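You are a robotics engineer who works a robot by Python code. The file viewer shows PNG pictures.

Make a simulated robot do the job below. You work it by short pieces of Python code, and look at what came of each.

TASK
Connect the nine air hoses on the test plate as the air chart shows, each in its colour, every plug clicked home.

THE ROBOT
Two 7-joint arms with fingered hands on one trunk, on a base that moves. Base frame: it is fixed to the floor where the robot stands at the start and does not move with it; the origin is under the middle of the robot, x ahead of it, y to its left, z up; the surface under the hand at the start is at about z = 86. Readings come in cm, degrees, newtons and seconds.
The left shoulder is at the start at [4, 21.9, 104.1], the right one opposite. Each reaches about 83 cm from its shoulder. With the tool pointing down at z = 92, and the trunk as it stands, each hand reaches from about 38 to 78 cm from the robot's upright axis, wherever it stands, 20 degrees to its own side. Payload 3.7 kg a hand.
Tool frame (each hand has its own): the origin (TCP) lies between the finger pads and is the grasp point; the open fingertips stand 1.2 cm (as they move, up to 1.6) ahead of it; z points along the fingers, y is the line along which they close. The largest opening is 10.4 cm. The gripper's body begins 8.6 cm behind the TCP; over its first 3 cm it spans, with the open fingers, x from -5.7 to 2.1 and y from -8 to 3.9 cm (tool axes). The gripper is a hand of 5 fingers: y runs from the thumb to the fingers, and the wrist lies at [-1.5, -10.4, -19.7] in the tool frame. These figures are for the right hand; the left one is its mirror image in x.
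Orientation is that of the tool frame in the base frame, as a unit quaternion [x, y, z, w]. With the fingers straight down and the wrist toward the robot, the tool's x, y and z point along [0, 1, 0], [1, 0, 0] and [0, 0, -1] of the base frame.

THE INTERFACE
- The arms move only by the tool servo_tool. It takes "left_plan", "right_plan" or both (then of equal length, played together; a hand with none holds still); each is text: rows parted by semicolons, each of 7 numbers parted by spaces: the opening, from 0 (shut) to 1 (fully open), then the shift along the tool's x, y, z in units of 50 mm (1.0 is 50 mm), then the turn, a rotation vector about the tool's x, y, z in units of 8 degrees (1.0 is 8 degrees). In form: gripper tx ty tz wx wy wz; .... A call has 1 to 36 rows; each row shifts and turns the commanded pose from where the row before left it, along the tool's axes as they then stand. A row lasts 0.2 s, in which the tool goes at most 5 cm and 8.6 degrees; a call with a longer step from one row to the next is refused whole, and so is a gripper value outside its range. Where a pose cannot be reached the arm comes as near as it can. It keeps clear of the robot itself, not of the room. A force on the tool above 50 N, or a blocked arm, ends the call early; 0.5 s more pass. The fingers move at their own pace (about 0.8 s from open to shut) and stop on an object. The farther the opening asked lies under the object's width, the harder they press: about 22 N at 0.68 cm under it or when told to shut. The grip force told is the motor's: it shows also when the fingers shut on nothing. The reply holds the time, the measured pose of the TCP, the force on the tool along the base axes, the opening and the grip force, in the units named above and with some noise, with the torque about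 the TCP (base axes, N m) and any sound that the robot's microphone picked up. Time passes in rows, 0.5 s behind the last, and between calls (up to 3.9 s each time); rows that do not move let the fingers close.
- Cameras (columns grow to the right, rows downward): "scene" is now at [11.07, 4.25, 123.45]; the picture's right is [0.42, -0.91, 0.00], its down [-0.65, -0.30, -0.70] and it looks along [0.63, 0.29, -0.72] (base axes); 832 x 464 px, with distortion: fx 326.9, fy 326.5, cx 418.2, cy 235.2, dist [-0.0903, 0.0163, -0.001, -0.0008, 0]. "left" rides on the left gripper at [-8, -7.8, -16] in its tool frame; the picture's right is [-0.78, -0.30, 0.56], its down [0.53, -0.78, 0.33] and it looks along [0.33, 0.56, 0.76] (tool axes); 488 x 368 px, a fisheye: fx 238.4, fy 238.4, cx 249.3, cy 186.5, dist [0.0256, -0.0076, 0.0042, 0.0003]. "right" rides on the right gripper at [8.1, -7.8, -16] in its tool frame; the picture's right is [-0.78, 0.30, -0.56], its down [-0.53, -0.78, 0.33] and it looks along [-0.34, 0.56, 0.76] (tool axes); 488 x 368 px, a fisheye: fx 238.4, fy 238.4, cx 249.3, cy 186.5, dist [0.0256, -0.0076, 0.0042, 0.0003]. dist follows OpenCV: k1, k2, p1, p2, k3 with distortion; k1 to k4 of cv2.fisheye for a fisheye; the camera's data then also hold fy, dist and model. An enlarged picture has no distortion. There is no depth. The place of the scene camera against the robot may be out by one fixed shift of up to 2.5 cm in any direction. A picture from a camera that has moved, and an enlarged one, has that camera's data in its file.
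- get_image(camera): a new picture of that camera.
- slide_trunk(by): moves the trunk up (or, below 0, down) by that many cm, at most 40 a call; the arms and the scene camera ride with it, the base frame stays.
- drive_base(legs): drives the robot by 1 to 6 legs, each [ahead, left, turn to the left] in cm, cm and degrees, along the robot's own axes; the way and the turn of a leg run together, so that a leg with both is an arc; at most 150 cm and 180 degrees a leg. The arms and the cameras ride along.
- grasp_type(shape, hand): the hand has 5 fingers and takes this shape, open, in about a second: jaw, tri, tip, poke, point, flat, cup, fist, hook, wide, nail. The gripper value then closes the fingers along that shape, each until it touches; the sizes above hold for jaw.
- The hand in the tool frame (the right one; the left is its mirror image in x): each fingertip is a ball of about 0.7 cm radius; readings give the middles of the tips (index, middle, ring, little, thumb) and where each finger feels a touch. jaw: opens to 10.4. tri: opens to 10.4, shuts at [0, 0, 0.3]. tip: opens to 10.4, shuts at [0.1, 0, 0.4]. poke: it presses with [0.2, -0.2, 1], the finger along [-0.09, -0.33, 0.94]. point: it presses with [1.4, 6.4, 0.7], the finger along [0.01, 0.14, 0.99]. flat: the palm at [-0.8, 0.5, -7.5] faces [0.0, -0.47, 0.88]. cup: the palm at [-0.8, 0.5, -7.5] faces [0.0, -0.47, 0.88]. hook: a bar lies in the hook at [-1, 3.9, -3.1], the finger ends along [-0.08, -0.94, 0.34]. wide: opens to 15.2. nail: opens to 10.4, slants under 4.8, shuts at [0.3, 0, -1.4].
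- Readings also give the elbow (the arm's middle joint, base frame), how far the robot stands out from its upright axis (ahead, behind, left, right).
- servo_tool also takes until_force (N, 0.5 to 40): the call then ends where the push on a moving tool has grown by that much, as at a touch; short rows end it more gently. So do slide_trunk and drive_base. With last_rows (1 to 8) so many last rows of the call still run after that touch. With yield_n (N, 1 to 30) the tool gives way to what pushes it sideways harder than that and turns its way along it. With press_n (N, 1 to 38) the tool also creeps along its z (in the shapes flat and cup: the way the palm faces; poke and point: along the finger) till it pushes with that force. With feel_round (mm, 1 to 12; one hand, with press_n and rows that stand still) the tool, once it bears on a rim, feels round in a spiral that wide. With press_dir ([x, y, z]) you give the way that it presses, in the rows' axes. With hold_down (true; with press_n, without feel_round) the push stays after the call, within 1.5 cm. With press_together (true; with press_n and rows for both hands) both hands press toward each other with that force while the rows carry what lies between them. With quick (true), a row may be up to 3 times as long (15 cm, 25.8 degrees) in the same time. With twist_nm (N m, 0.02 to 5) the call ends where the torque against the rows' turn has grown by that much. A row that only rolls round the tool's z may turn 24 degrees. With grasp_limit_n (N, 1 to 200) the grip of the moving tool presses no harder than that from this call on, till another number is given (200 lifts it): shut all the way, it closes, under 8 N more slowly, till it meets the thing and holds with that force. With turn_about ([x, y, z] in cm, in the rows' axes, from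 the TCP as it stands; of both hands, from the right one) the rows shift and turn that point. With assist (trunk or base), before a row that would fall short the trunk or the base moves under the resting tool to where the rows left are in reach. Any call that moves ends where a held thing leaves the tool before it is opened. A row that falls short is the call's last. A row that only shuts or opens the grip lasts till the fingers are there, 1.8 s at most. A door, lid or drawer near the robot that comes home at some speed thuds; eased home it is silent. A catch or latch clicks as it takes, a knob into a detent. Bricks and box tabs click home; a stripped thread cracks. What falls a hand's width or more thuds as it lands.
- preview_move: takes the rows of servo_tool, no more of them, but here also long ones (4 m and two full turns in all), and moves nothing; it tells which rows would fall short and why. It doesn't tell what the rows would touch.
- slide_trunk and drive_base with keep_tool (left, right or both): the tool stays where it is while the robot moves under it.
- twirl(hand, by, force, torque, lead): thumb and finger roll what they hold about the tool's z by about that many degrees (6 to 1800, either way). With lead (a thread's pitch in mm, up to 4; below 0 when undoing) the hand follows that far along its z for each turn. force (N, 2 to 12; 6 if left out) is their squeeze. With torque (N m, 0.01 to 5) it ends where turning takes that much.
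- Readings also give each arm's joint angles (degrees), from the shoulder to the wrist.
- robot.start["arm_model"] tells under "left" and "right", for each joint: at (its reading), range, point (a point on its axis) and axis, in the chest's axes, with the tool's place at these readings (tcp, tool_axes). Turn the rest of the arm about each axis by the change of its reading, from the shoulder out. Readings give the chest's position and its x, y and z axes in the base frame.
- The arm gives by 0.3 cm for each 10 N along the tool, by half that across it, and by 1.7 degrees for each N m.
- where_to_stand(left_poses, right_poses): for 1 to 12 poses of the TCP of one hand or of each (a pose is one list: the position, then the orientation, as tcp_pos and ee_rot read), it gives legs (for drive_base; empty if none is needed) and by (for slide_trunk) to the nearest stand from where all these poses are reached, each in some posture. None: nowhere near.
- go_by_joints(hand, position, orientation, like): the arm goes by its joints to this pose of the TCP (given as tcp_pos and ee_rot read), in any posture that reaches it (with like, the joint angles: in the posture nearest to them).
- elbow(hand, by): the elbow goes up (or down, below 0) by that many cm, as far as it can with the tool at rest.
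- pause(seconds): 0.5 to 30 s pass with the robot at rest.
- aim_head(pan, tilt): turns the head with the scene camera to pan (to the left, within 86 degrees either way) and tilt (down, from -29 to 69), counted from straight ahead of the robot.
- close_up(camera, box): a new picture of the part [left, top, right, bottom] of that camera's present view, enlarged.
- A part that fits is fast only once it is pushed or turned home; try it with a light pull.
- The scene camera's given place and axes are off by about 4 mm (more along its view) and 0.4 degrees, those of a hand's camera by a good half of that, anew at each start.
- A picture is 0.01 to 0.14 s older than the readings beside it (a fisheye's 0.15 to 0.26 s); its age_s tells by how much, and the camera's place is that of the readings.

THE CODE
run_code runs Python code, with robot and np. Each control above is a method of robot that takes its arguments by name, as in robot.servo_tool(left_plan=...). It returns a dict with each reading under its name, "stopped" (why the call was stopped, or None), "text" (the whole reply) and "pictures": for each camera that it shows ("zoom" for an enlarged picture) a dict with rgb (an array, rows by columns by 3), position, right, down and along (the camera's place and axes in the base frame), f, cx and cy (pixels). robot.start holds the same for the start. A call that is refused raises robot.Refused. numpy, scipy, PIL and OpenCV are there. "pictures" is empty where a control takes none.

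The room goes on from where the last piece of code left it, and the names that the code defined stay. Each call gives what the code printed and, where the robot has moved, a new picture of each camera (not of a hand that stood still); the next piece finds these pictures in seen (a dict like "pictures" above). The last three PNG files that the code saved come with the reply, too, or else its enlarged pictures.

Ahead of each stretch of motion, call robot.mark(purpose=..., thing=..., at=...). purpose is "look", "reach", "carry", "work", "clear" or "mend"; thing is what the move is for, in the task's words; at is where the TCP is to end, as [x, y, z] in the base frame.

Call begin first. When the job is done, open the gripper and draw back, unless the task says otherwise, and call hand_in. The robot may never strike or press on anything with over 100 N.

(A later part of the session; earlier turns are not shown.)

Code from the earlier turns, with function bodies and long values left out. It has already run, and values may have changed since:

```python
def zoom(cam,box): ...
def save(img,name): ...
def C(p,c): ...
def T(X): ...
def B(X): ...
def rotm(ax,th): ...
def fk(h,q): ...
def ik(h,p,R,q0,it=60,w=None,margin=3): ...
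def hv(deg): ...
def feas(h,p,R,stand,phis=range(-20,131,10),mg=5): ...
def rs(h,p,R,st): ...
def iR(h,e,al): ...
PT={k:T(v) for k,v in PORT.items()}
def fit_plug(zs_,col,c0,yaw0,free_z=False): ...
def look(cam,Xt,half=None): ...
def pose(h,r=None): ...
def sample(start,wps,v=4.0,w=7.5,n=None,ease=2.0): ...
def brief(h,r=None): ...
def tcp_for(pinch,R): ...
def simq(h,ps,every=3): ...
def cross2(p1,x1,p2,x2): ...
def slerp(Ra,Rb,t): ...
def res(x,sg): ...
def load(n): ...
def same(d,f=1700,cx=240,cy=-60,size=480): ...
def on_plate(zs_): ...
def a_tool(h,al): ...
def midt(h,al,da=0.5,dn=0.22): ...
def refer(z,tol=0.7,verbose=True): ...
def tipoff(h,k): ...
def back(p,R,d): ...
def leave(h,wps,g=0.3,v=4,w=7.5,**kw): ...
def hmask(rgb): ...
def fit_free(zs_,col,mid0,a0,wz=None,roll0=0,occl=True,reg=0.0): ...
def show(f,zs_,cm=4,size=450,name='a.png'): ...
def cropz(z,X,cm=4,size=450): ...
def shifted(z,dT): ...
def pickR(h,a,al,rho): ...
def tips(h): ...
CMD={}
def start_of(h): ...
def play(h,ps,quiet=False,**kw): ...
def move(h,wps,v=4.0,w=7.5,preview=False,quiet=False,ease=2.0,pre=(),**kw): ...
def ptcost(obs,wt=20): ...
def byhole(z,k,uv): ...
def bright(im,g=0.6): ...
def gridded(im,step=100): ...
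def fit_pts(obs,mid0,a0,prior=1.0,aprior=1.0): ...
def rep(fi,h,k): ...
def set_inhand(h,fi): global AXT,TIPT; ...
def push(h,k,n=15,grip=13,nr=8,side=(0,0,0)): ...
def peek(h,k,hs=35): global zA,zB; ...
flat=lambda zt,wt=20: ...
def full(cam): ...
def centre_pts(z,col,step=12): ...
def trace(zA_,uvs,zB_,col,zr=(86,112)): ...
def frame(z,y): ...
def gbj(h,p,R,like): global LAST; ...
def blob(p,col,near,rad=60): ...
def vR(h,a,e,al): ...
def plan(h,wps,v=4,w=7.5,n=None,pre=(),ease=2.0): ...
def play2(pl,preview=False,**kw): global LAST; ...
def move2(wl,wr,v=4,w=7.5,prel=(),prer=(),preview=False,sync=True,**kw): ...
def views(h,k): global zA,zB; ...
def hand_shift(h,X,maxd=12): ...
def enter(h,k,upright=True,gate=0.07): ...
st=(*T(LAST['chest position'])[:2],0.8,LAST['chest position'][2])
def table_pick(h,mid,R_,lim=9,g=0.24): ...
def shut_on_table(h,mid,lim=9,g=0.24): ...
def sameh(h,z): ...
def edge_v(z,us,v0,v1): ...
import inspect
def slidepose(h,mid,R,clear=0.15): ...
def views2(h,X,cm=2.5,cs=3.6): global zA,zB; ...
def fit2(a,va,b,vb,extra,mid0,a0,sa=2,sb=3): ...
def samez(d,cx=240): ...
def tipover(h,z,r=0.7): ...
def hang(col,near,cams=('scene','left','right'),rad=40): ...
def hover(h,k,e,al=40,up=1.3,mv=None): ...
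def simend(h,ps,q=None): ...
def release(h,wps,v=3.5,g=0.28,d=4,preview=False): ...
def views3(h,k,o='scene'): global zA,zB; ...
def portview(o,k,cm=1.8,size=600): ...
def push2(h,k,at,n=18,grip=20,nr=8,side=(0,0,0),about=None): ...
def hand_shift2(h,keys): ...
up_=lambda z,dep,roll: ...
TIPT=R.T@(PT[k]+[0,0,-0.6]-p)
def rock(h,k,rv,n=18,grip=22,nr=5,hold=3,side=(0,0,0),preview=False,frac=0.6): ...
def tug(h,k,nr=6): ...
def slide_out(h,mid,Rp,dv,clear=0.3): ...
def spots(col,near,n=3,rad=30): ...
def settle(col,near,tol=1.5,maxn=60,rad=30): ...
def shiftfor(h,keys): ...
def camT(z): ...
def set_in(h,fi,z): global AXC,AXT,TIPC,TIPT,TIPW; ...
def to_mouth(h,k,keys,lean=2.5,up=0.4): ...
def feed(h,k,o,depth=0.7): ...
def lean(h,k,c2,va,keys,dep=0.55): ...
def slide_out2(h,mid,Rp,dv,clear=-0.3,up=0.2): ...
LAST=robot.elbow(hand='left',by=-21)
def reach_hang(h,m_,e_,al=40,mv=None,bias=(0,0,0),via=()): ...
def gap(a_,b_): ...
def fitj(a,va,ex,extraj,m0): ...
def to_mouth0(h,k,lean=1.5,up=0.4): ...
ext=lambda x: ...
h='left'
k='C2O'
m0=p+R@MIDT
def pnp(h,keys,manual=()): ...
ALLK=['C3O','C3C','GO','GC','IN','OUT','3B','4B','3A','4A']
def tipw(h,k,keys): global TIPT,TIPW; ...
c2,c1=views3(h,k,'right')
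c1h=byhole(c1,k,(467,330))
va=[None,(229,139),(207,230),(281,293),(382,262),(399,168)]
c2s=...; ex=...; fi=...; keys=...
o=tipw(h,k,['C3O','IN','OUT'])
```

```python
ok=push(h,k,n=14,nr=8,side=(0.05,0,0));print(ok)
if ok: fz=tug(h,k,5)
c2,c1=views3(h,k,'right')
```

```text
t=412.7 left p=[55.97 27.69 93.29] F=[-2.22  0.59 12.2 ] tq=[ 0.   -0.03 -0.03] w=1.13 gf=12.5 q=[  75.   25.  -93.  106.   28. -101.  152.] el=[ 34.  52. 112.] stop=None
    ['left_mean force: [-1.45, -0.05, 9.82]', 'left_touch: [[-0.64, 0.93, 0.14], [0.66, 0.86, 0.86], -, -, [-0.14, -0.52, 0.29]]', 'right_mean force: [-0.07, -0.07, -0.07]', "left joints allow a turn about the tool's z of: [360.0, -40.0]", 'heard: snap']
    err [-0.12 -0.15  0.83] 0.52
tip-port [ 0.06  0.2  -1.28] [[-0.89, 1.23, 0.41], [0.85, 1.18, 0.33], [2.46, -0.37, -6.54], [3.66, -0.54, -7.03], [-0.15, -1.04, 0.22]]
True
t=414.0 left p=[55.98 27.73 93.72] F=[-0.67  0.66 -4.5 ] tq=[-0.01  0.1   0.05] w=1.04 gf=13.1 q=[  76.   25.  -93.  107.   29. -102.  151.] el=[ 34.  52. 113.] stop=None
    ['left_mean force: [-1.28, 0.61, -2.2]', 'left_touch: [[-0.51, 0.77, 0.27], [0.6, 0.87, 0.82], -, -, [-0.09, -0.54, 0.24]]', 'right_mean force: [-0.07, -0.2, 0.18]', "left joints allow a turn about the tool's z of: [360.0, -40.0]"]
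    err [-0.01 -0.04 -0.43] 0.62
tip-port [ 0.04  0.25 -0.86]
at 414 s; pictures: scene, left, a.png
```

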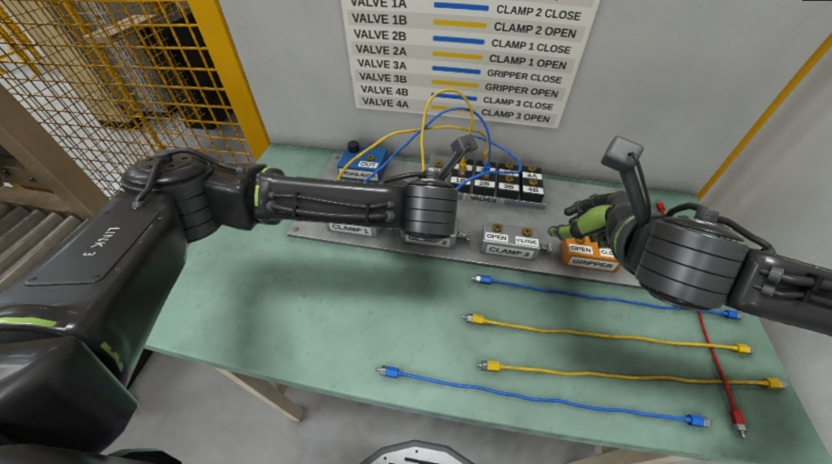

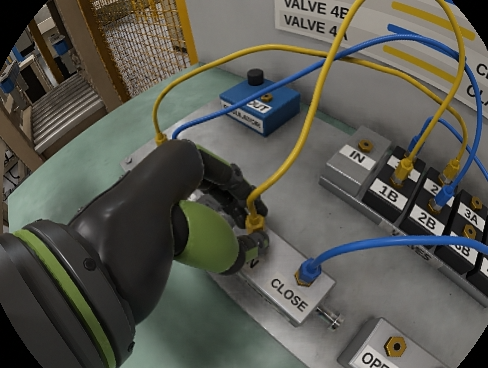

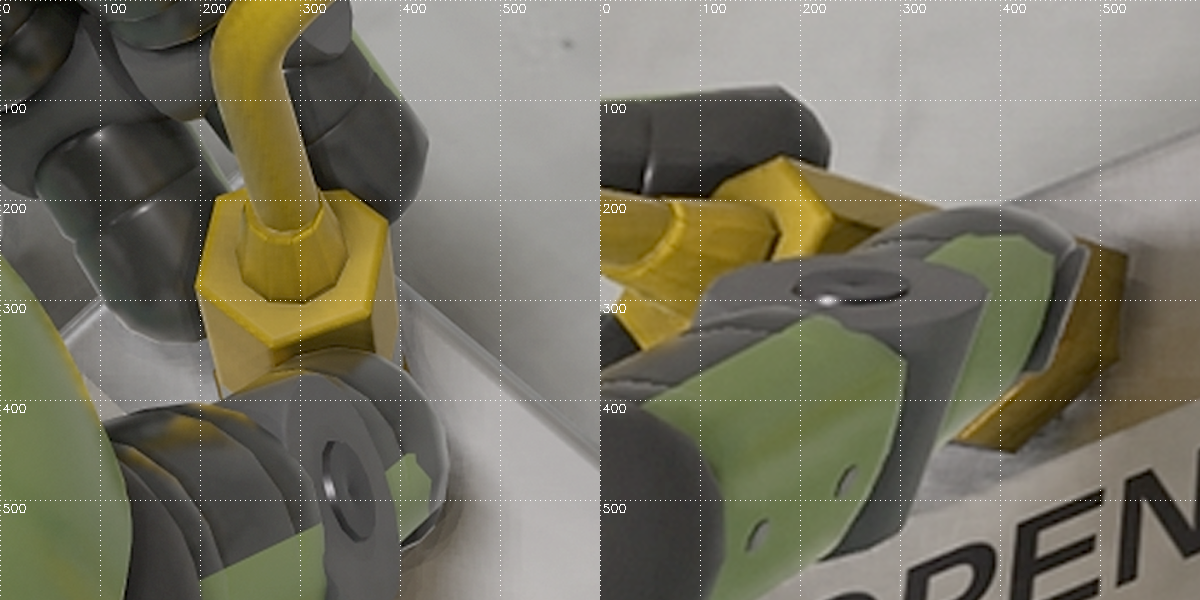

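```python
G={}
for nm,col,c,yaw in [('red_n','r',(29.1,-25.7),180),('red_f','r',(75.1,-26.3),0),('R1i','b',(47.3,13.5),90),('R1o','b',(47.9,-32.6),-90),('R2i','y',(39.2,14.6),90),('R2o','y',(41.3,-31.7),-90),('R3i','y',(32,11.7),90),('R3o','y',(35.9,-34.6),-90),('R4i','b',(28.3,26.8),90),('R4o','b',(28.5,-19.6),-90)]:
    zs=look('scene',[*c,86.7],half=45);f=fit_plug([zs],col,np.array(c),yaw);G[nm]=f;print(nm,f['mid'],round(f['yaw']),round(f['cost'],1))
for al in (45,60):
    Rp=pickR('right',hv(180),al,9)
    for u in (29.5,21.5): print(al,u,rs('right',[u,-25.7,87.6],Rp,st))
Rg=pickR('right',[-0.94,0,-0.33],42,3);print('V',rs('right',[21.8,-25.7,85.7],Rg,st))
for bu,bv in [(2.3,17.7),(2.3,26),(2.3,32),(6,26),(6,32),(9,28)]:
    s2=(bu,bv,0.8,120.5);print(bu,bv,[(e_,al,rs('right',*hover('right','IN',e_,al,up=-1),s2).split(' pos')[0][4:]) for e_ in (-5,5) for al in (28,40)],[(e_,rs('left',*hover('left','OUT',e_,35,up=-1),s2).split(' pos')[0][4:]) for e_ in (-30,-60)])
```

```text
red_n [ 28.97 -25.68  86.72] 178 -12.0
red_f [ 74.74 -26.26  86.72] 0 -6.0
R1i [47.41 13.71 86.72] 90 -3.5
R1o [ 47.53 -32.12  86.72] -91 -10.2
R2i [39.23 14.54 86.72] 88 -3.7
R2o [ 40.92 -31.25  86.72] -89 -10.9
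R3i [31.75 11.57 86.72] 95 -4.1
R3o [ 35.59 -34.05  86.72] -85 -12.3
R4i [28.14 26.53 86.72] 90 -4.3
R4o [ 28.2  -19.26  86.72] -89 -11.3
45 29.5 neg -20..-20 pos -20..-20
45 21.5 neg -20..-20 pos -20..-20
60 29.5 neg -20..120 pos -20..120
60 21.5 neg -20..-10 pos -20..-10
V neg -20..110 pos -20..110
2.3 17.7 [(-5, 28, '-'), (-5, 40, '-'), (5, 28, '-'), (5, 40, '-')] [(-30, '-20..130'), (-60, '-20..130')]
2.3 26 [(-5, 28, '-'), (-5, 40, '-'), (5, 28, '-'), (5, 40, '-')] [(-30, '-10..130'), (-60, '-20..130')]
2.3 32 [(-5, 28, '-'), (-5, 40, '-'), (5, 28, '-'), (5, 40, '20..130')] [(-30, '-10..130'), (-60, '-20..130')]
6 26 [(-5, 28, '-'), (-5, 40, '-'), (5, 28, '-'), (5, 40, '40..120')] [(-30, '-10..130'), (-60, '-20..130')]
6 32 [(-5, 28, '50..120'), (-5, 40, '20..100'), (5, 28, '20..130'), (5, 40, '10..100')] [(-30, '-10..130'), (-60, '-20..130')]
9 28 [(-5, 28, '60..100'), (-5, 40, '30..80'), (5, 28, '30..130'), (5, 40, '20..90')] [(-30, '-10..130'), (-60, '-20..130')]
at 414 s; pictures: 1213_zoom.png, 1215_zoom.png, 1217_zoom.png
```

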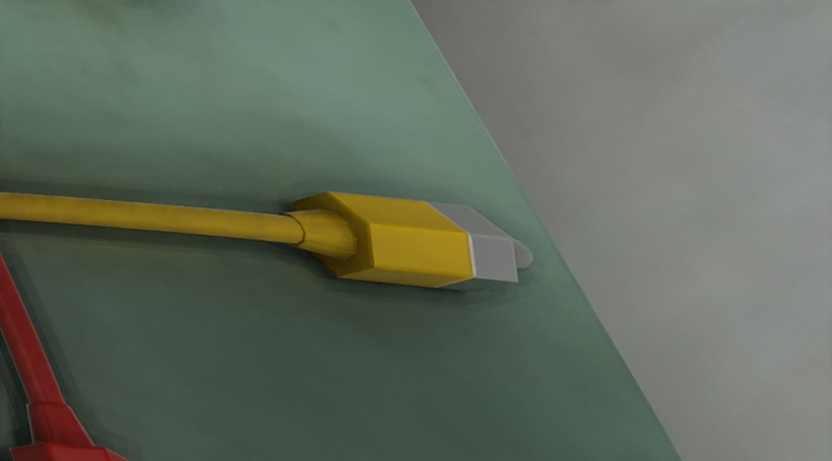

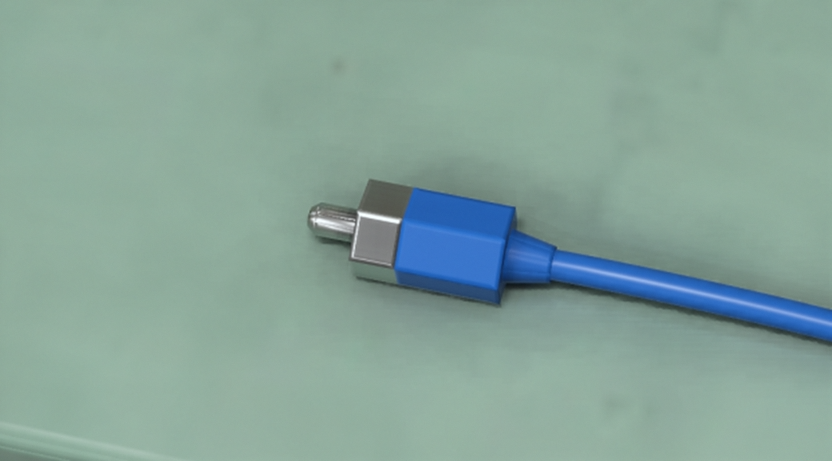

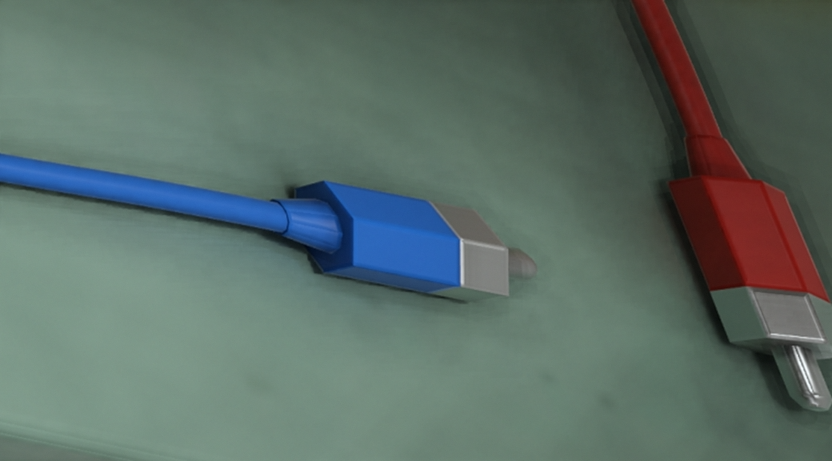

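```python
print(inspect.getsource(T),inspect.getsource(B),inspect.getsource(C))
for s2 in [(6,32,0.8,120.5),(5,30,8,120.5),(4,28,14,120.5)]:
    n_=lambda *a: rs(*a,s2).split(' pos')[0][4:]
    print(s2,'slide',[n_('right',[u,-25.7,87.6],pickR('right',hv(178),62,4)) for u in (29.5,21.5)],'V',n_('right',[21.8,-25.7,85.7],Rg),
      'lift',n_('right',[32,-20,108],vR('right',[-0.4,0,-1],hv(35),42)),'hold',[n_('right',[44,v,129.5],iR('right',hv(80),42)) for v in (0,10)],'grab',[n_('left',[44,v+5,94],iR('left',hv(-62),40)) for v in (0,10)],
      'IN',[n_('right',*hover('right','IN',e_,al,up=-1)) for e_ in (-3,5) for al in (28,40)],'OUT',[n_('left',*hover('left','OUT',e_,35,up=-1)) for e_ in (-30,-60)])
```

```text
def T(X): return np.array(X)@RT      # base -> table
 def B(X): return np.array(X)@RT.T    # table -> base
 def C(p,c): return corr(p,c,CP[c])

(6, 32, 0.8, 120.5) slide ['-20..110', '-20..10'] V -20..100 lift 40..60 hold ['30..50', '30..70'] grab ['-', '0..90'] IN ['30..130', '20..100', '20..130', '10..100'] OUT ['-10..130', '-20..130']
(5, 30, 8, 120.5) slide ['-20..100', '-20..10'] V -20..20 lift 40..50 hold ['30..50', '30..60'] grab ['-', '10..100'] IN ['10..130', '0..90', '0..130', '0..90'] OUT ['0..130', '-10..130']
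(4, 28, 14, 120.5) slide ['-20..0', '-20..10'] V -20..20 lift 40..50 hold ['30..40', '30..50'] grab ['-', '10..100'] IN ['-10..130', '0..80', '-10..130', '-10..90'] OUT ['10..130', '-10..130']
at 414 s; pictures: none, as the robot has not moved
```

```python
mid=G['red_n']['mid'].copy()
def slidepose(h,mid,R,clear=0.15,al=45):
    s_=1 if h=='left' else -1
    p=mid-R@((0.45 if al<50 else 0.3)*a_tool(h,al)+[0,0.0,0]);idx=R@np.array([-0.84*s_,2.3,0.37]);p[2]=86.7+clear-min(idx[2],(R@np.array([0,-2.4,0.32]))[2]);return p
Rp=pickR('right',hv(178),62,4);pg=slidepose('right',mid,Rp,0.3,62);print(pg)
CMD.pop('left',None);p,R=pose('left');RwL=iR('left',hv(-62),40);pr_,Rr_=start_of('right')
wl=[(back(p,R,3.5)+[-0.8,0.4,0],R,0.28),(np.array([48,25,100.]),slerp(R,RwL,0.5),0.3),(np.array([42,15,100.]),RwL,0.3)]
wr=[(np.array([42,-14,101.]),slerp(Rr_,Rp,0.5),0.3),(pg+[1,0,7],Rp,0.26)]
a_,b_=move2(wl,wr,v=3.5,prel=(0.28,0.28),sync=False,preview=True);simq('left',a_);simq('right',b_)
```

```text
[ 29.27 -25.69  87.56]
14 rows ['every row is in reach']
0 True [  76.   26.  -93.  106.   29. -101.  151.] [ 34.  52. 113.]
3 True [  78.   29.  -91.  113.   32. -106.  151.] [ 34.  53. 114.]
6 True [  79.   33.  -91.  132.   30. -101.  148.] [ 33.  55. 115.]
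9 True [ 78.  24. -93. 135.  24. -99. 148.] [ 35.  51. 114.]
10 True [ 78.  23. -93. 135.  24. -98. 148.] [ 35.  50. 114.]
0 True [ 76.  55. -83. 137.  31. -86. 137.] [ 26. -29. 115.]
3 True [ 81.  63. -80. 136.  50. -96. 130.] [ 23. -32. 118.]
6 True [  85.   68.  -80.  131.   63. -110.  126.] [ 21. -33. 119.]
9 True [ 104.   70. -108.  125.   73. -114.  128.] [ 19. -33. 122.]
12 True [ 114.   68. -134.  119.   78. -114.  132.] [ 19. -33. 124.]
13 True [ 114.   68. -135.  119.   79. -114.  132.] [ 19. -33. 124.]
at 414 s; pictures: scene
```

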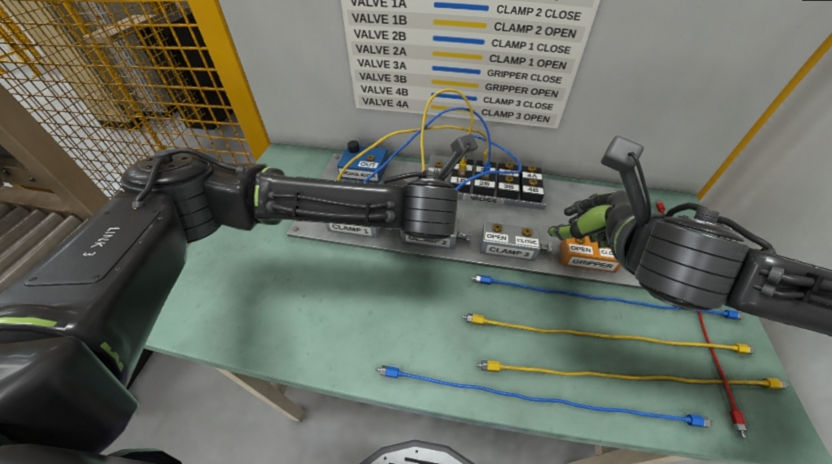

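```python
def lst(h,p,R,s2,phis=(-20,0,20,40,60,80,100)):
    return ' | '.join('%d %s el%s'%(x[0],x[1].round().astype(int).tolist(),x[2].round().astype(int).tolist()) for x in feas(h,p,R,s2,phis=phis,mg=2) if x[1][5]<0)
s2=(6,32,0.8,120.5)
for s_ in (st,s2):
    print('stand',s_)
    print(' slide0',lst('right',pg,Rp,s_));print(' slide1',lst('right',pg+[-7.7,0,0],Rp,s_));print(' V',lst('right',[21.8,-25.7,85.7],Rg,s_))
    for al in (80,90,110):
        print(' al',al,lst('right',pg,pickR('right',hv(178),al,3),s_))
```

```text
stand (np.float64(2.2885178639260944), np.float64(17.723735102581827), 0.8, 120.49)
 slide0 -20 [16, -11, 31, 115, -72, -106, 23] el[17, 1, 91]
 slide1 -20 [7, -16, 35, 129, -69, -103, 17] el[12, 3, 90]
 V -20 [6, -16, 36, 127, -67, -101, 19] el[11, 4, 90]
 al 80 -20 [11, -14, 34, 128, -57, -101, 28] el[14, 3, 90] | 100 [57, 80, -86, 128, 51, -110, 141] el[13, -35, 117]
 al 90 -20 [7, -16, 36, 134, -48, -96, 33] el[12, 4, 90] | 0 [-2, -1, 26, 134, -39, -109, 47] el[7, -4, 89] | 100 [29, 84, -60, 134, 41, -106, 146] el[10, -35, 116]
 al 110 
stand (6, 32, 0.8, 120.5)
 slide0 -20 [24, 1, 53, 106, -62, -91, 11] el[24, 8, 92] | 0 [12, 11, 41, 106, -50, -105, 20] el[18, 3, 91] | 100 [-18, 82, -6, 106, 46, -108, 103] el[11, -21, 116]
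 slide1 -20 [19, -3, 63, 118, -56, -87, 2] el[21, 10, 91] | 0 [5, 6, 52, 118, -46, -101, 13] el[14, 5, 89] | 20 [-7, 18, 43, 118, -33, -112, 27] el[8, -1, 91]
 V -20 [18, -3, 63, 115, -55, -85, 3] el[21, 10, 91] | 0 [4, 5, 52, 115, -45, -99, 14] el[14, 6, 89] | 20 [-8, 17, 42, 115, -32, -110, 28] el[8, 0, 91] | 100 [-60, 72, 33, 115, 38, -106, 100] el[4, -20, 115]
 al 80 -20 [21, -1, 60, 117, -44, -89, 12] el[23, 9, 91] | 0 [8, 9, 49, 117, -33, -100, 25] el[16, 4, 90] | 20 [-4, 21, 41, 117, -20, -108, 42] el[10, -2, 91] | 40 [-16, 34, 34, 117, -4, -112, 60] el[5, -8, 95] | 60 [-27, 48, 30, 117, 13, -111, 79] el[3, -14, 101] | 80 [-41, 62, 31, 117, 27, -105, 96] el[3, -18, 109]
 al 90 -20 [19, -2, 64, 122, -33, -87, 13] el[22, 10, 91] | 0 [5, 7, 54, 122, -24, -96, 29] el[14, 5, 89] | 20 [-8, 17, 46, 122, -12, -102, 46] el[7, -1, 91] | 40 [-21, 30, 40, 122, 0, -104, 64] el[2, -7, 95] | 60 [-34, 43, 37, 122, 13, -102, 83] el[-1, -13, 101] | 80 [-50, 56, 38, 122, 24, -96, 100] el[-1, -17, 109]
 al 110 -20 [16, -5, 77, 127, -8, -82, 14] el[20, 11, 90] | 0 [0, 0, 66, 127, -3, -83, 33] el[11, 8, 89] | 20 [-15, 9, 57, 127, 3, -83, 51] el[3, 4, 90] | 40 [-29, 19, 50, 127, 8, -82, 70] el[-3, -2, 94] | 60 [-43, 31, 46, 127, 12, -78, 88] el[-7, -8, 100] | 80 [-58, 43, 44, 127, 16, -74, 107] el[-8, -13, 108]
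at 414 s; pictures: none, as the robot has not moved
```

```python
def jpath(h,q0,q1,s2,n=9):
    Rc=rotm([0,0,1],np.radians(s2[2]));c=np.array([s2[0],s2[1],s2[3]])
    for t in np.linspace(0,1,n):
        o=fk(h,np.array(q0)*(1-t)+np.array(q1)*t);p_=Rc@o[0]+c;R_=Rc@o[1]
        print('%.2f'%t,'tcp',p_.round(),'el',(Rc@o[2][3]+c).round(),'wrist',(p_+R_@[-1.5 if h=='right' else 1.5,-10.4,-19.7]).round(),'cam',(p_+R_@[8 if h=='right' else -8,-7.8,-16]).round())
Rp=pickR('right',hv(178),76,3);pg=slidepose('right',mid,Rp,0.3,76);pp=pg+[0,0,7]
sol=[x for x in feas('right',pp,Rp,s2,phis=(0,10,20),mg=2) if x[1][5]<0];print([(x[0],x[1].round().tolist()) for x in sol])
Rm_=iR('right',hv(45),30);pm=np.array([42,-14,103.])
ps=plan('right',[(pm,Rm_,0.26)],3.5);ok,q0,mg,el=simend('right',ps);print(ok,q0,el)
jpath('right',q0,sol[0][1],s2)
```

```text
[(0, [15.0, 16.0, 46.0, 120.0, -40.0, -112.0, 15.0])]
False [ 80.  94. -81. 143.  47. -69. 114.] [  7. -36. 120.]
0.00 tcp [ 46.  -0. 104.] el [ 11. -22. 121.] wrist [ 31.  -1. 120.] cam [ 40.   5. 122.]
0.12 tcp [ 52.   1. 110.] el [ 16. -21. 120.] wrist [ 33.   2. 123.] cam [ 41.   9. 124.]
0.25 tcp [ 56.   2. 117.] el [ 20. -20. 117.] wrist [ 35.   4. 125.] cam [ 42.  12. 127.]
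0.38 tcp [ 58.   0. 123.] el [ 24. -18. 114.] wrist [ 36.   5. 127.] cam [ 44.  12. 129.]
0.50 tcp [ 58.  -4. 126.] el [ 26. -15. 109.] wrist [ 37.   3. 129.] cam [ 45.  10. 131.]
0.62 tcp [ 56. -12. 124.] el [ 26. -12. 104.] wrist [ 38.   0. 128.] cam [ 47.   4. 131.]
0.75 tcp [ 51. -20. 117.] el [ 25.  -8. 100.] wrist [ 38.  -4. 126.] cam [ 48.  -4. 127.]
0.88 tcp [ 42. -26. 106.] el [23. -4. 95.] wrist [ 37. -10. 121.] cam [ 47. -12. 119.]
1.00 tcp [ 29. -26.  94.] el [19.  0. 92.] wrist [ 33. -14. 113.] cam [ 41. -18. 108.]
at 414 s; pictures: none, as the robot has not moved
```

```python
def simfrom(h,q,ps,s2,every=2):
    Rc=rotm([0,0,1],np.radians(s2[2]));c=np.array([s2[0],s2[1],s2[3]]);q=np.array(q,float)
    for i,(p,R,g) in enumerate(ps):
        q,ok=ik(h,Rc.T@(p-c),Rc.T@R,q,margin=1)
        if i%every==0 or not ok or i==len(ps)-1: print(i,ok,q.round(),(Rc@fk(h,q)[2][3]+c).round())
    return q
Rm_=iR('right',hv(50),35);pm=np.array([47,-6,102.]);pm2=pm+[3.7,14.3,0]
print(lst('right',pm2,Rm_,s2))
q0=[x for x in feas('right',pm2,Rm_,s2,phis=(10,),mg=1) if x[1][5]<0][0][1]
Rp=pickR('right',hv(182),80,3);pg=slidepose('right',mid,Rp,0.3,80)
ps=sample((pm2,Rm_,.3),[(np.array([40,-14,97.]),slerp(Rm_,Rp,0.55),0.3),(pg+[0,0,2],Rp,0.26),(pg,Rp,0.26),(pg+[-7.7,0,0],Rp,0)],3.5,7.5)
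q1=simfrom('right',q0,ps,s2)
Rg=pickR('right',[-0.94,-0.1,-0.33],46,2)
q1=simfrom('right',q1,sample(ps[-1],[(np.array([21.8,-25.7,85.7]),Rg,0)],1,6),s2)
Rh2=vR('right',[0,-0.1,-1],hv(80),42)
q1=simfrom('right',q1,sample((np.array([21.8,-25.7,85.7]),Rg,0),[(np.array([21.5,-25.7,89]),Rg,0),(np.array([31,-24,99.]),iR('right',hv(25),15),0),(np.array([42,-18,114.]),iR('right',hv(65),38),0),(np.array([44,-8,128.]),Rh2,0),(np.array([44,8,129.5]),Rh2,0)],3,6),s2,3)
```

```text
-20 [23, -14, 20, 139, -5, -109, 26] el[24, 17, 93] | 0 [18, 4, 11, 139, 6, -108, 46] el[22, 8, 91] | 20 [15, 22, 3, 139, 17, -104, 66] el[20, -1, 93] | 40 [16, 40, -6, 139, 26, -97, 84] el[19, -10, 97] | 60 [22, 57, -19, 139, 32, -88, 101] el[19, -16, 105] | 80 [46, 72, -50, 139, 35, -77, 117] el[20, -20, 114] | 100 [111, 74, -121, 139, 35, -66, 134] el[21, -20, 123]
0 True [  16.   13.    8.  139.   12. -108.   56.] [21.  3. 92.]
2 True [  16.   18.   14.  139.   14. -114.   55.] [20.  0. 92.]
4 True [   9.   33.   18.  138.   23. -114.   65.] [16. -8. 95.]
6 True [   1.   40.   24.  136.   25. -114.   67.] [ 13. -11.  97.]
8 True [  -8.   43.   30.  132.   23. -114.   67.] [  9. -12.  98.]
10 True [ -16.   43.   37.  129.   20. -113.   64.] [  6. -13.  99.]
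12 True [ -23.   42.   40.  125.   14. -111.   64.] [  3. -12.  99.]
14 True [ -26.   40.   34.  120.    7. -108.   68.] [  2. -11.  99.]
16 True [ -38.   34.   44.  126.    8. -104.   65.] [-4. -9. 99.]
17 True [ -39.   32.   46.  127.    8. -103.   65.] [-5. -8. 99.]
0 True [ -39.   33.   45.  127.    8. -104.   65.] [ -5.  -9. 100.]
2 True [ -37.   38.   38.  123.    6. -109.   63.] [ -3. -11. 100.]
4 True [ -35.   41.   34.  120.    6. -111.   63.] [ -1. -12. 101.]
0 True [ -36.   41.   35.  121.    6. -112.   62.] [ -2. -12. 101.]
3 True [ -43.   42.   52.  129.   20. -109.   61.] [ -4. -13. 103.]
6 True [ -39.   39.   62.  131.   32. -101.   54.] [ -3. -11. 102.]
9 True [-33.  38.  68. 129.  45. -94.  49.] [ -2. -11. 100.]
12 True [-26.  47.  70. 121.  63. -94.  42.] [  2. -15. 102.]
15 True [-19.  57.  66. 110.  80. -92.  37.] [  6. -18. 105.]
18 True [-13.  68.  62. 104.  93. -92.  36.] [  9. -20. 111.]
21 True [-10.  82.  59. 100. 104. -90.  39.] [ 11. -22. 118.]
24 True [-10.  91.  57. 107. 110. -84.  48.] [ 12. -22. 122.]
27 True [-11.  99.  57. 117. 111. -75.  64.] [ 13. -21. 127.]
29 True [-12. 103.  57. 119. 111. -71.  69.] [ 14. -20. 129.]
at 414 s; pictures: none, as the robot has not moved
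```

```python
CMD.pop('left',None);p,R=pose('left')
wl=[(back(p,R,3.5)+[-0.8,0.4,0],R,0.28),(np.array([48,25,100.]),slerp(R,RwL,0.5),0.3),(np.array([43,17,100.]),RwL,0.3)]
wr=[(np.array([48,-12,100.]),iR('right',hv(50),33),0.26)]
a_,b_=move2(wl,wr,v=3.5,prel=(0.28,0.28),sync=False,preview=True);N=max(len(a_),len(b_));print(gap(ext(a_),ext(b_)))
robot.mark(purpose='clear',thing='yellow plug in CLAMP 2 OPEN',at=B(wl[-1][0]).round(1).tolist())
move2(wl,wr,v=3.5,prel=(0.28,0.28),sync=False)
def stand():
    global st
    x,y,hd=LAST['robot x, y, heading'];c=T(LAST['chest position']);q=T([x,y,0]);st=(c[0],c[1],round(hd-12.46,2),c[2]+0.5);print('stand',q[:2],st);return q
q=stand()
```

```text
11 rows ['every row is in reach']
[20, 22, 24, 26, 28, 29, 29, 28, 27, 26, 26]
t=417.7 left p=[ 42.78  16.74 100.09] F=[0.03 0.61 1.  ] tq=[0.05 0.01 0.02] w=3.14 gf=0.1 q=[ 78.  27. -93. 136.  24. -96. 146.] el=[ 34.  52. 114.] stop=None
    ["left joints allow a turn about the tool's z of: [360.0, -40.0]", "right joints allow a turn about the tool's z of: [80.0, -50.0]"]
    err [ 0.22  0.26 -0.09] 0.17
t=417.7 right p=[ 47.73 -12.16 100.15] F=[ 0.77 -0.68 -0.2 ] tq=[-0.01  0.    0.01] w=2.81 gf=0.0 q=[ 72.  84. -80. 134.  39. -61. 116.] el=[ 12. -36. 119.] stop=None
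    ["left joints allow a turn about the tool's z of: [360.0, -40.0]", "right joints allow a turn about the tool's z of: [80.0, -50.0]"]
    err [ 0.27  0.16 -0.15] 0.31
stand [ 2.11 17.52] (np.float64(2.2765955680482866), np.float64(17.71612860134919), 0.84, np.float64(120.47))
at 418 s; pictures: scene, right, left
```

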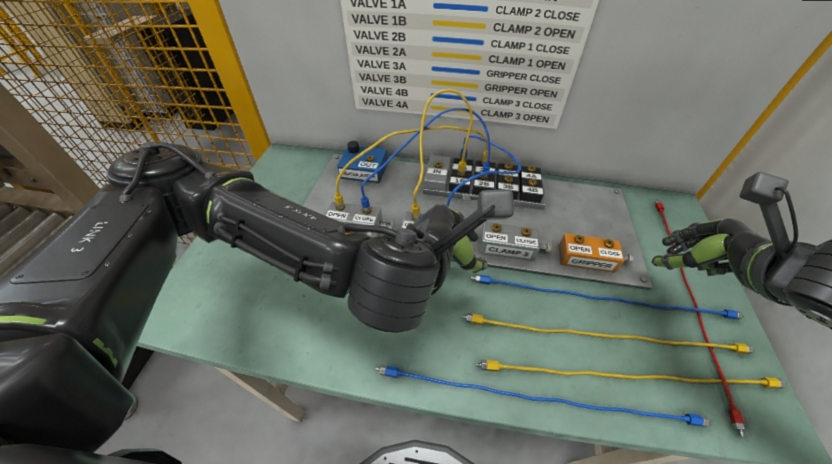

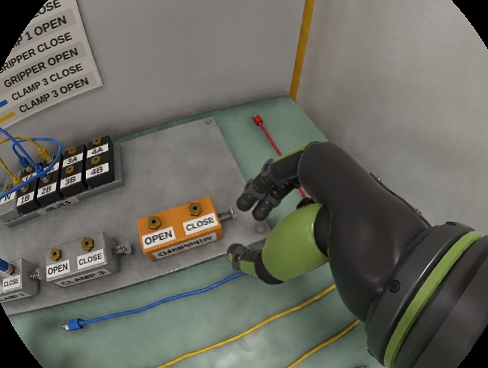

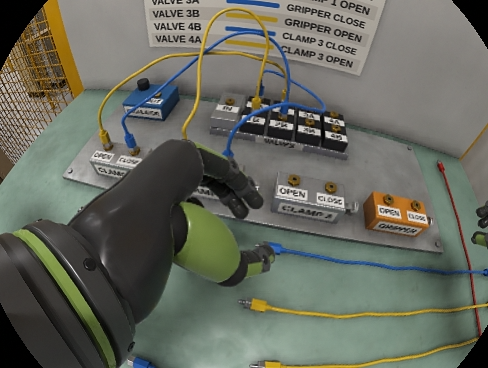

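```python
robot.mark(purpose='reach',thing='red hose plug',at=B(pg).round(1).tolist())
d=rotm([0,0,1],np.radians(-0.84))@np.array([3.7,14.3,0])
LAST=robot.drive_base(legs=[[float(d[0]),float(d[1]),0]],keep_tool='right');CMD.clear();brief('right');brief('left');stand();print([l for l in LAST['text'].split('\n') if 'stands out' in l or 'trunk' in l])
z=refer(look('scene',[62,5,92],half=120));print(T(z['position']))
fx=pnp('right',ALLK);fx=pnp('left',ALLK)
```

```text
t=421.6 right p=[ 47.89 -12.31 100.09] F=[-0.13  0.34  0.5 ] tq=[-0.01 -0.02  0.  ] w=2.81 gf=0.0 q=[ 68. 106. -80. 122.  60. -35.  87.] el=[  4. -21. 123.] stop=None
t=421.6 left p=[ 46.52  30.92 100.09] F=[ 0.17  0.78 -0.3 ] tq=[ 0.02 -0.02  0.01] w=3.14 gf=0.0 q=[ 78.  27. -92. 136.  24. -96. 146.] el=[ 37.  67. 114.] stop=None
stand [ 5.56 31.48] (np.float64(5.858322889549333), np.float64(31.467205991663484), 1.04, np.float64(120.22))
['trunk travel left (down, up): [-43.4, 3.8]', 'stands out: [45.3, 32.0, 40.5, 59.1]']
refer ['IN', '3A', '4A', '4B', 'C3O', 'C3C', 'GO', 'GC'] shift [ 0.    0.02 -0.  ] rest 0.06
[ 16.81  33.23 136.98]
pnp ['C3O', 'C3C', 'GO', 'GC', '3B', '4B', '3A', '4A'] shift [ 0.15 -0.04 -0.1 ] rot [-0.21  0.   -0.12] rest [0.01, 0.01, 0.01, 0.0, 0.01, 0.01, 0.0, 0.01]
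pnp ['C3O', 'C3C', 'GO', 'OUT', '4B', '3A', '4A'] shift [ 0.03 -0.07  0.02] rot [-0.09  0.05 -0.07] rest [0.01, 0.01, 0.01, 0.01, 0.01, 0.0, 0.01]
at 422 s; pictures: scene, left, 1242_zoom.png, 1243_zoom.png, 1244_zoom.png
```

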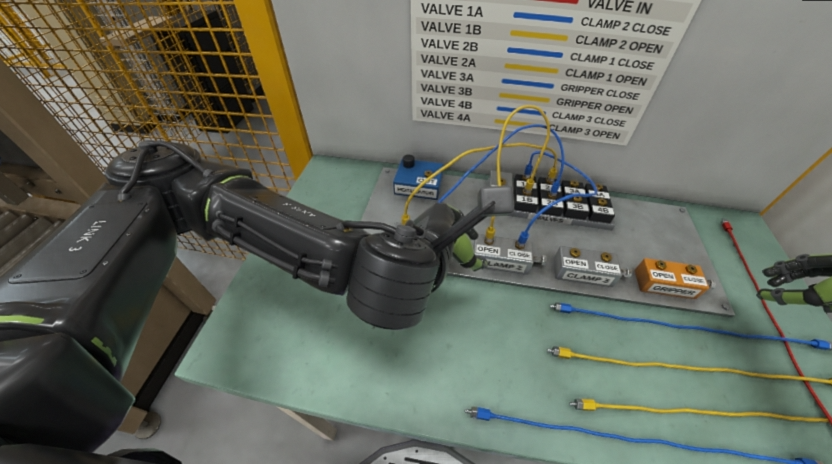

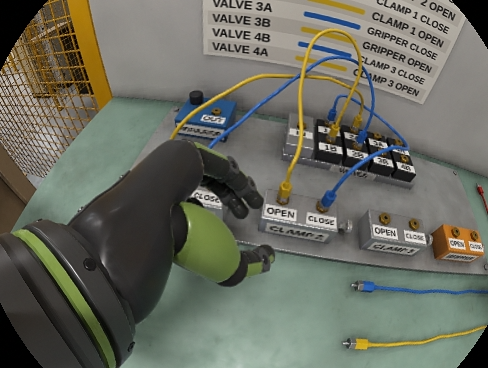

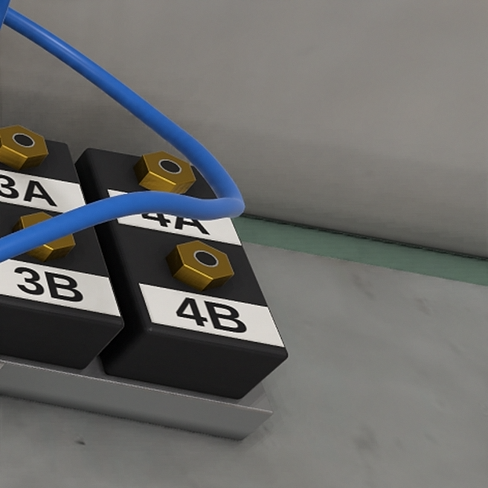

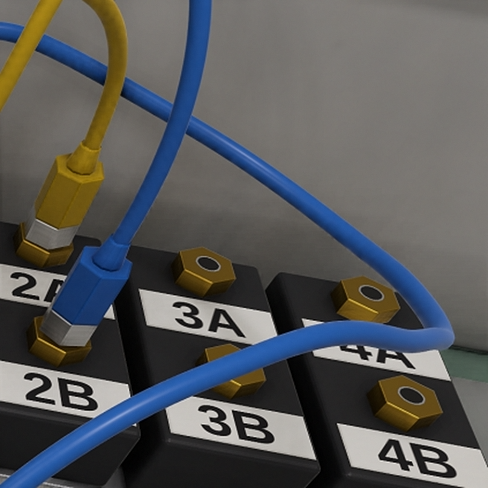

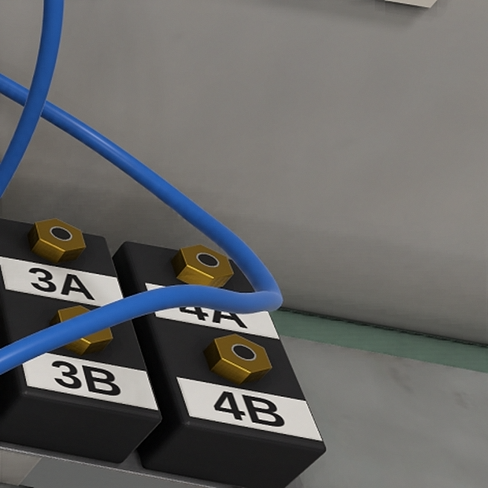

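```python
h='right';Rp=pickR('right',hv(181),80,3);pg=slidepose('right',mid,Rp,0.3,80);p,R=pose(h)
wr=[(np.array([38,-20,97.]),slerp(R,Rp,0.55),0.26),(pg+[0,0,2],Rp,0.26),(pg,Rp,0.26),(pg+[-7.7,0,0],Rp,0.26)]
ps=move(h,wr,v=3.5,preview=True);simq(h,ps,2)
pp=pg+[0,0,6];sol=[x for x in feas('right',pp,Rp,st,phis=(0,10,20,30,60,80),mg=1) if x[1][5]<0];print([(x[0],x[1].round().tolist()) for x in sol])
jpath(h,LAST['right_joint angles'],sol[1][1],st)
```

```text
14 rows: ['every row is in reach', 'right fingertips at the last pose, as now bent (base frame): [[27.9, -22.3, 87.0], [26.2, -22.7, 87.3], [24.9, -19.8, 93.2], [23.9, -19.9, 94.1], [26.1, -18.3, 87.0]]']
0 True [ 68. 107. -80. 123.  59. -37.  88.] [  4. -22. 123.]
2 True [ 67. 109. -78. 126.  57. -51.  94.] [  3. -21. 123.]
4 True [ 66. 110. -77. 128.  54. -64.  99.] [  3. -21. 124.]
6 True [ 62. 110. -78. 128.  52. -75. 105.] [  3. -21. 124.]
8 True [ 58. 109. -83. 125.  48. -81. 112.] [  4. -21. 124.]
10 True [ 54. 103. -88. 121.  45. -85. 120.] [  7. -22. 123.]
12 True [ 51. 112. -94. 128.  40. -78. 124.] [  3. -21. 126.]
13 True [ 51. 113. -95. 129.  40. -77. 124.] [  2. -21. 126.]
[(0, [12.0, 14.0, 48.0, 123.0, -34.0, -110.0, 16.0]), (80, [-51.0, 65.0, 47.0, 123.0, 35.0, -109.0, 93.0])]
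0.00 tcp [ 48. -12. 101.] el [  4. -22. 123.] wrist [ 32. -15. 117.] cam [ 41.  -9. 119.]
0.12 tcp [ 49. -11. 100.] el [  8. -22. 124.] wrist [ 35. -12. 117.] cam [ 43.  -6. 118.]
0.25 tcp [ 50. -10.  99.] el [ 11. -22. 123.] wrist [ 37. -10. 117.] cam [ 45.  -3. 116.]
0.38 tcp [ 50. -10.  97.] el [ 13. -22. 120.] wrist [ 38.  -8. 116.] cam [ 46.  -2. 115.]
0.50 tcp [ 49. -10.  96.] el [ 13. -22. 118.] wrist [ 38.  -7. 115.] cam [ 47.  -1. 113.]
0.62 tcp [ 47. -12.  94.] el [ 12. -22. 115.] wrist [ 38.  -7. 114.] cam [ 47.  -3. 111.]
0.75 tcp [ 43. -16.  93.] el [ 10. -21. 113.] wrist [ 36.  -9. 113.] cam [ 46.  -6. 110.]
0.88 tcp [ 37. -21.  92.] el [  6. -21. 111.] wrist [ 34. -11. 112.] cam [ 44. -11. 108.]
1.00 tcp [ 29. -26.  93.] el [  2. -20. 112.] wrist [ 31. -14. 113.] cam [ 40. -17. 107.]
at 422 s; pictures: scene
```

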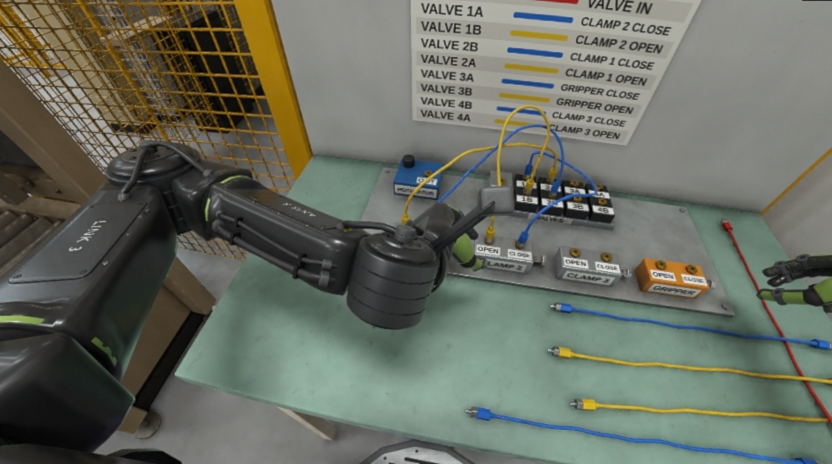

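```python
Rp=pickR('right',hv(179),62,4);pg=slidepose('right',mid,Rp,0.3,62)
wr=[(np.array([38,-21,96.]),slerp(R,Rp,0.55),0.26),(pg+[0,0,2],Rp,0.26)]
Rg=pickR('right',[-0.94,0,-0.33],42,2);pv=np.array([21.8,-25.7,85.7])
rest=[(pg,Rp,0.26),(pg+[-7.7,0,0],Rp,0),(pv,Rg,0),(pv+[0,0,3],Rg,0),(np.array([31,-24,99.]),iR('right',hv(25),15),0),(np.array([42,-18,114.]),iR('right',hv(65),38),0),(np.array([44,-8,124.]),Rh2,0),(np.array([44,8,129.5]),Rh2,0)]
ps=move(h,wr+rest,v=4,preview=True);simq(h,ps,3)
```

```text
37 rows: ['every row is in reach', 'right fingertips at the last pose, as now bent (base frame): [[43.4, 17.4, 129.7], [43.5, 16.0, 128.6], [40.8, 11.0, 132.4], [40.8, 9.7, 132.3], [39.1, 16.4, 129.1]]']
0 True [ 68. 106. -80. 123.  59. -37.  88.] [  4. -22. 123.]
3 True [ 66. 107. -75. 124.  59. -60.  91.] [  4. -22. 123.]
6 True [ 62. 102. -73. 122.  56. -82.  96.] [  7. -22. 122.]
9 True [ 57.  99. -77. 117.  54. -98. 102.] [  9. -22. 122.]
12 True [  50.   95.  -83.  114.   52. -100.  111.] [ 10. -22. 120.]
15 True [ 50. 109. -84. 124.  53. -91. 108.] [  5. -21. 125.]
18 True [ 57. 123. -83. 132.  51. -70. 102.] [ -2. -18. 129.]
21 True [ 64. 131. -84. 131.  54. -47.  94.] [ -7. -16. 128.]
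24 True [ 60. 129. -71. 120.  96. -34.  52.] [ -5. -16. 130.]
27 True [ 72. 118. -64. 106. 122. -50.  24.] [ -2. -20. 125.]
30 True [ 69. 106. -40. 105. 120. -68.  32.] [  4. -21. 124.]
33 True [ 71.  81. -17. 113. 103. -90.  59.] [ 16. -22. 120.]
36 True [  85.   65.  -23.  119.   95. -100.   76.] [ 25. -19. 120.]
at 422 s; pictures: scene
```

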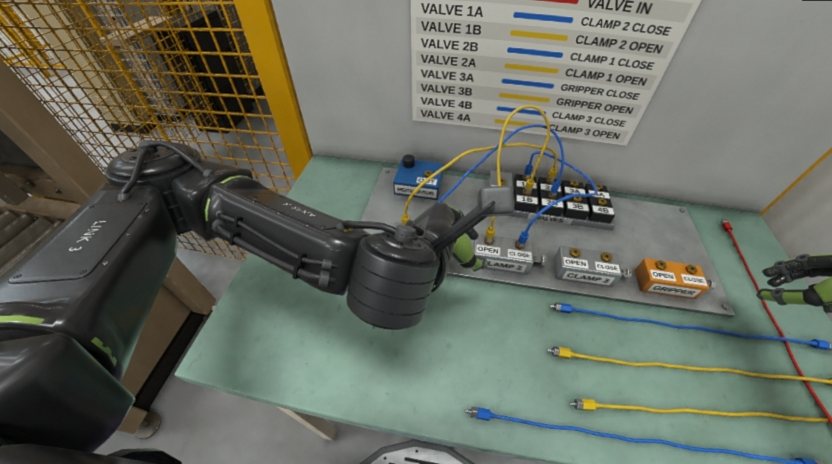

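```python
robot.mark(purpose='reach',thing='red hose plug',at=B(pg).round(1).tolist())
move(h,wr,v=3.5,grasp_limit_n=3)
zl=look(h,mid,half=40);f=fit_plug([zl],'r',mid[:2],178);print(f['mid'],f['yaw'],f['cost']);show(f,[zl]);print(tips(h))
```

```text
t=424.8 right p=[ 29.39 -25.52  89.51] F=[ 1.01 -0.53 -0.5 ] tq=[-0.01 -0.01  0.  ] w=2.81 gf=0.1 q=[  51.   91.  -77.  110.   53. -106.  106.] el=[ 12. -22. 119.] stop=None
    ["right joints allow a turn about the tool's z of: [20.0, -200.0]"]
    err [-0.13 -0.16  0.05] 0.26
[ 28.94 -25.67  86.72] 177.02877496555132 -3.292756208901696
[[ 29.96 -27.72  88.85]
 [ 28.36 -27.68  89.73]
 [ 29.29 -23.45  89.02]]
at 425 s; pictures: scene, right, a.png
```

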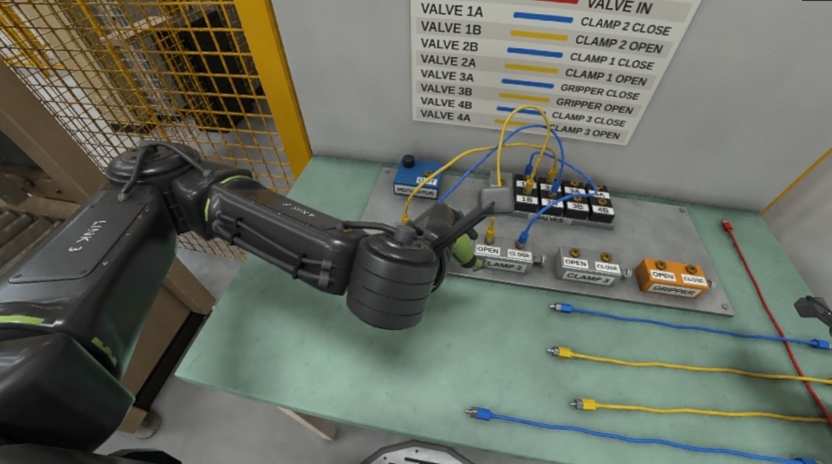

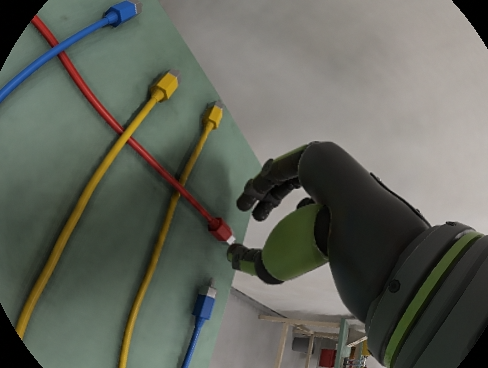

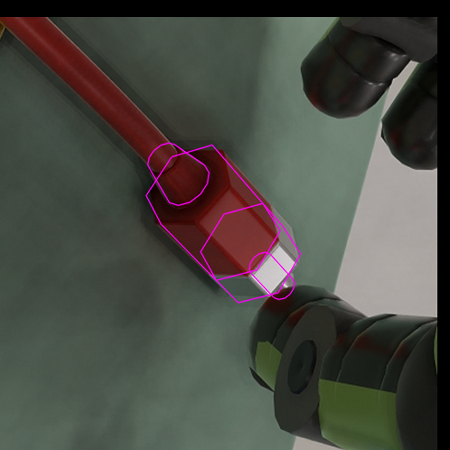

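```python
ims=[zoom('right',[x-25,y-25,x+25,y+25])['rgb'] for x,y in ((58,52),(123,136),(180,188))]
zs=look('scene',[44,-25.5,86.5],half=45)
save(np.hstack([bright(i,.7) for i in ims]),'a.png');save(zs['rgb'],'b.png')
```

```text
at 425 s; pictures: a.png, b.png
```

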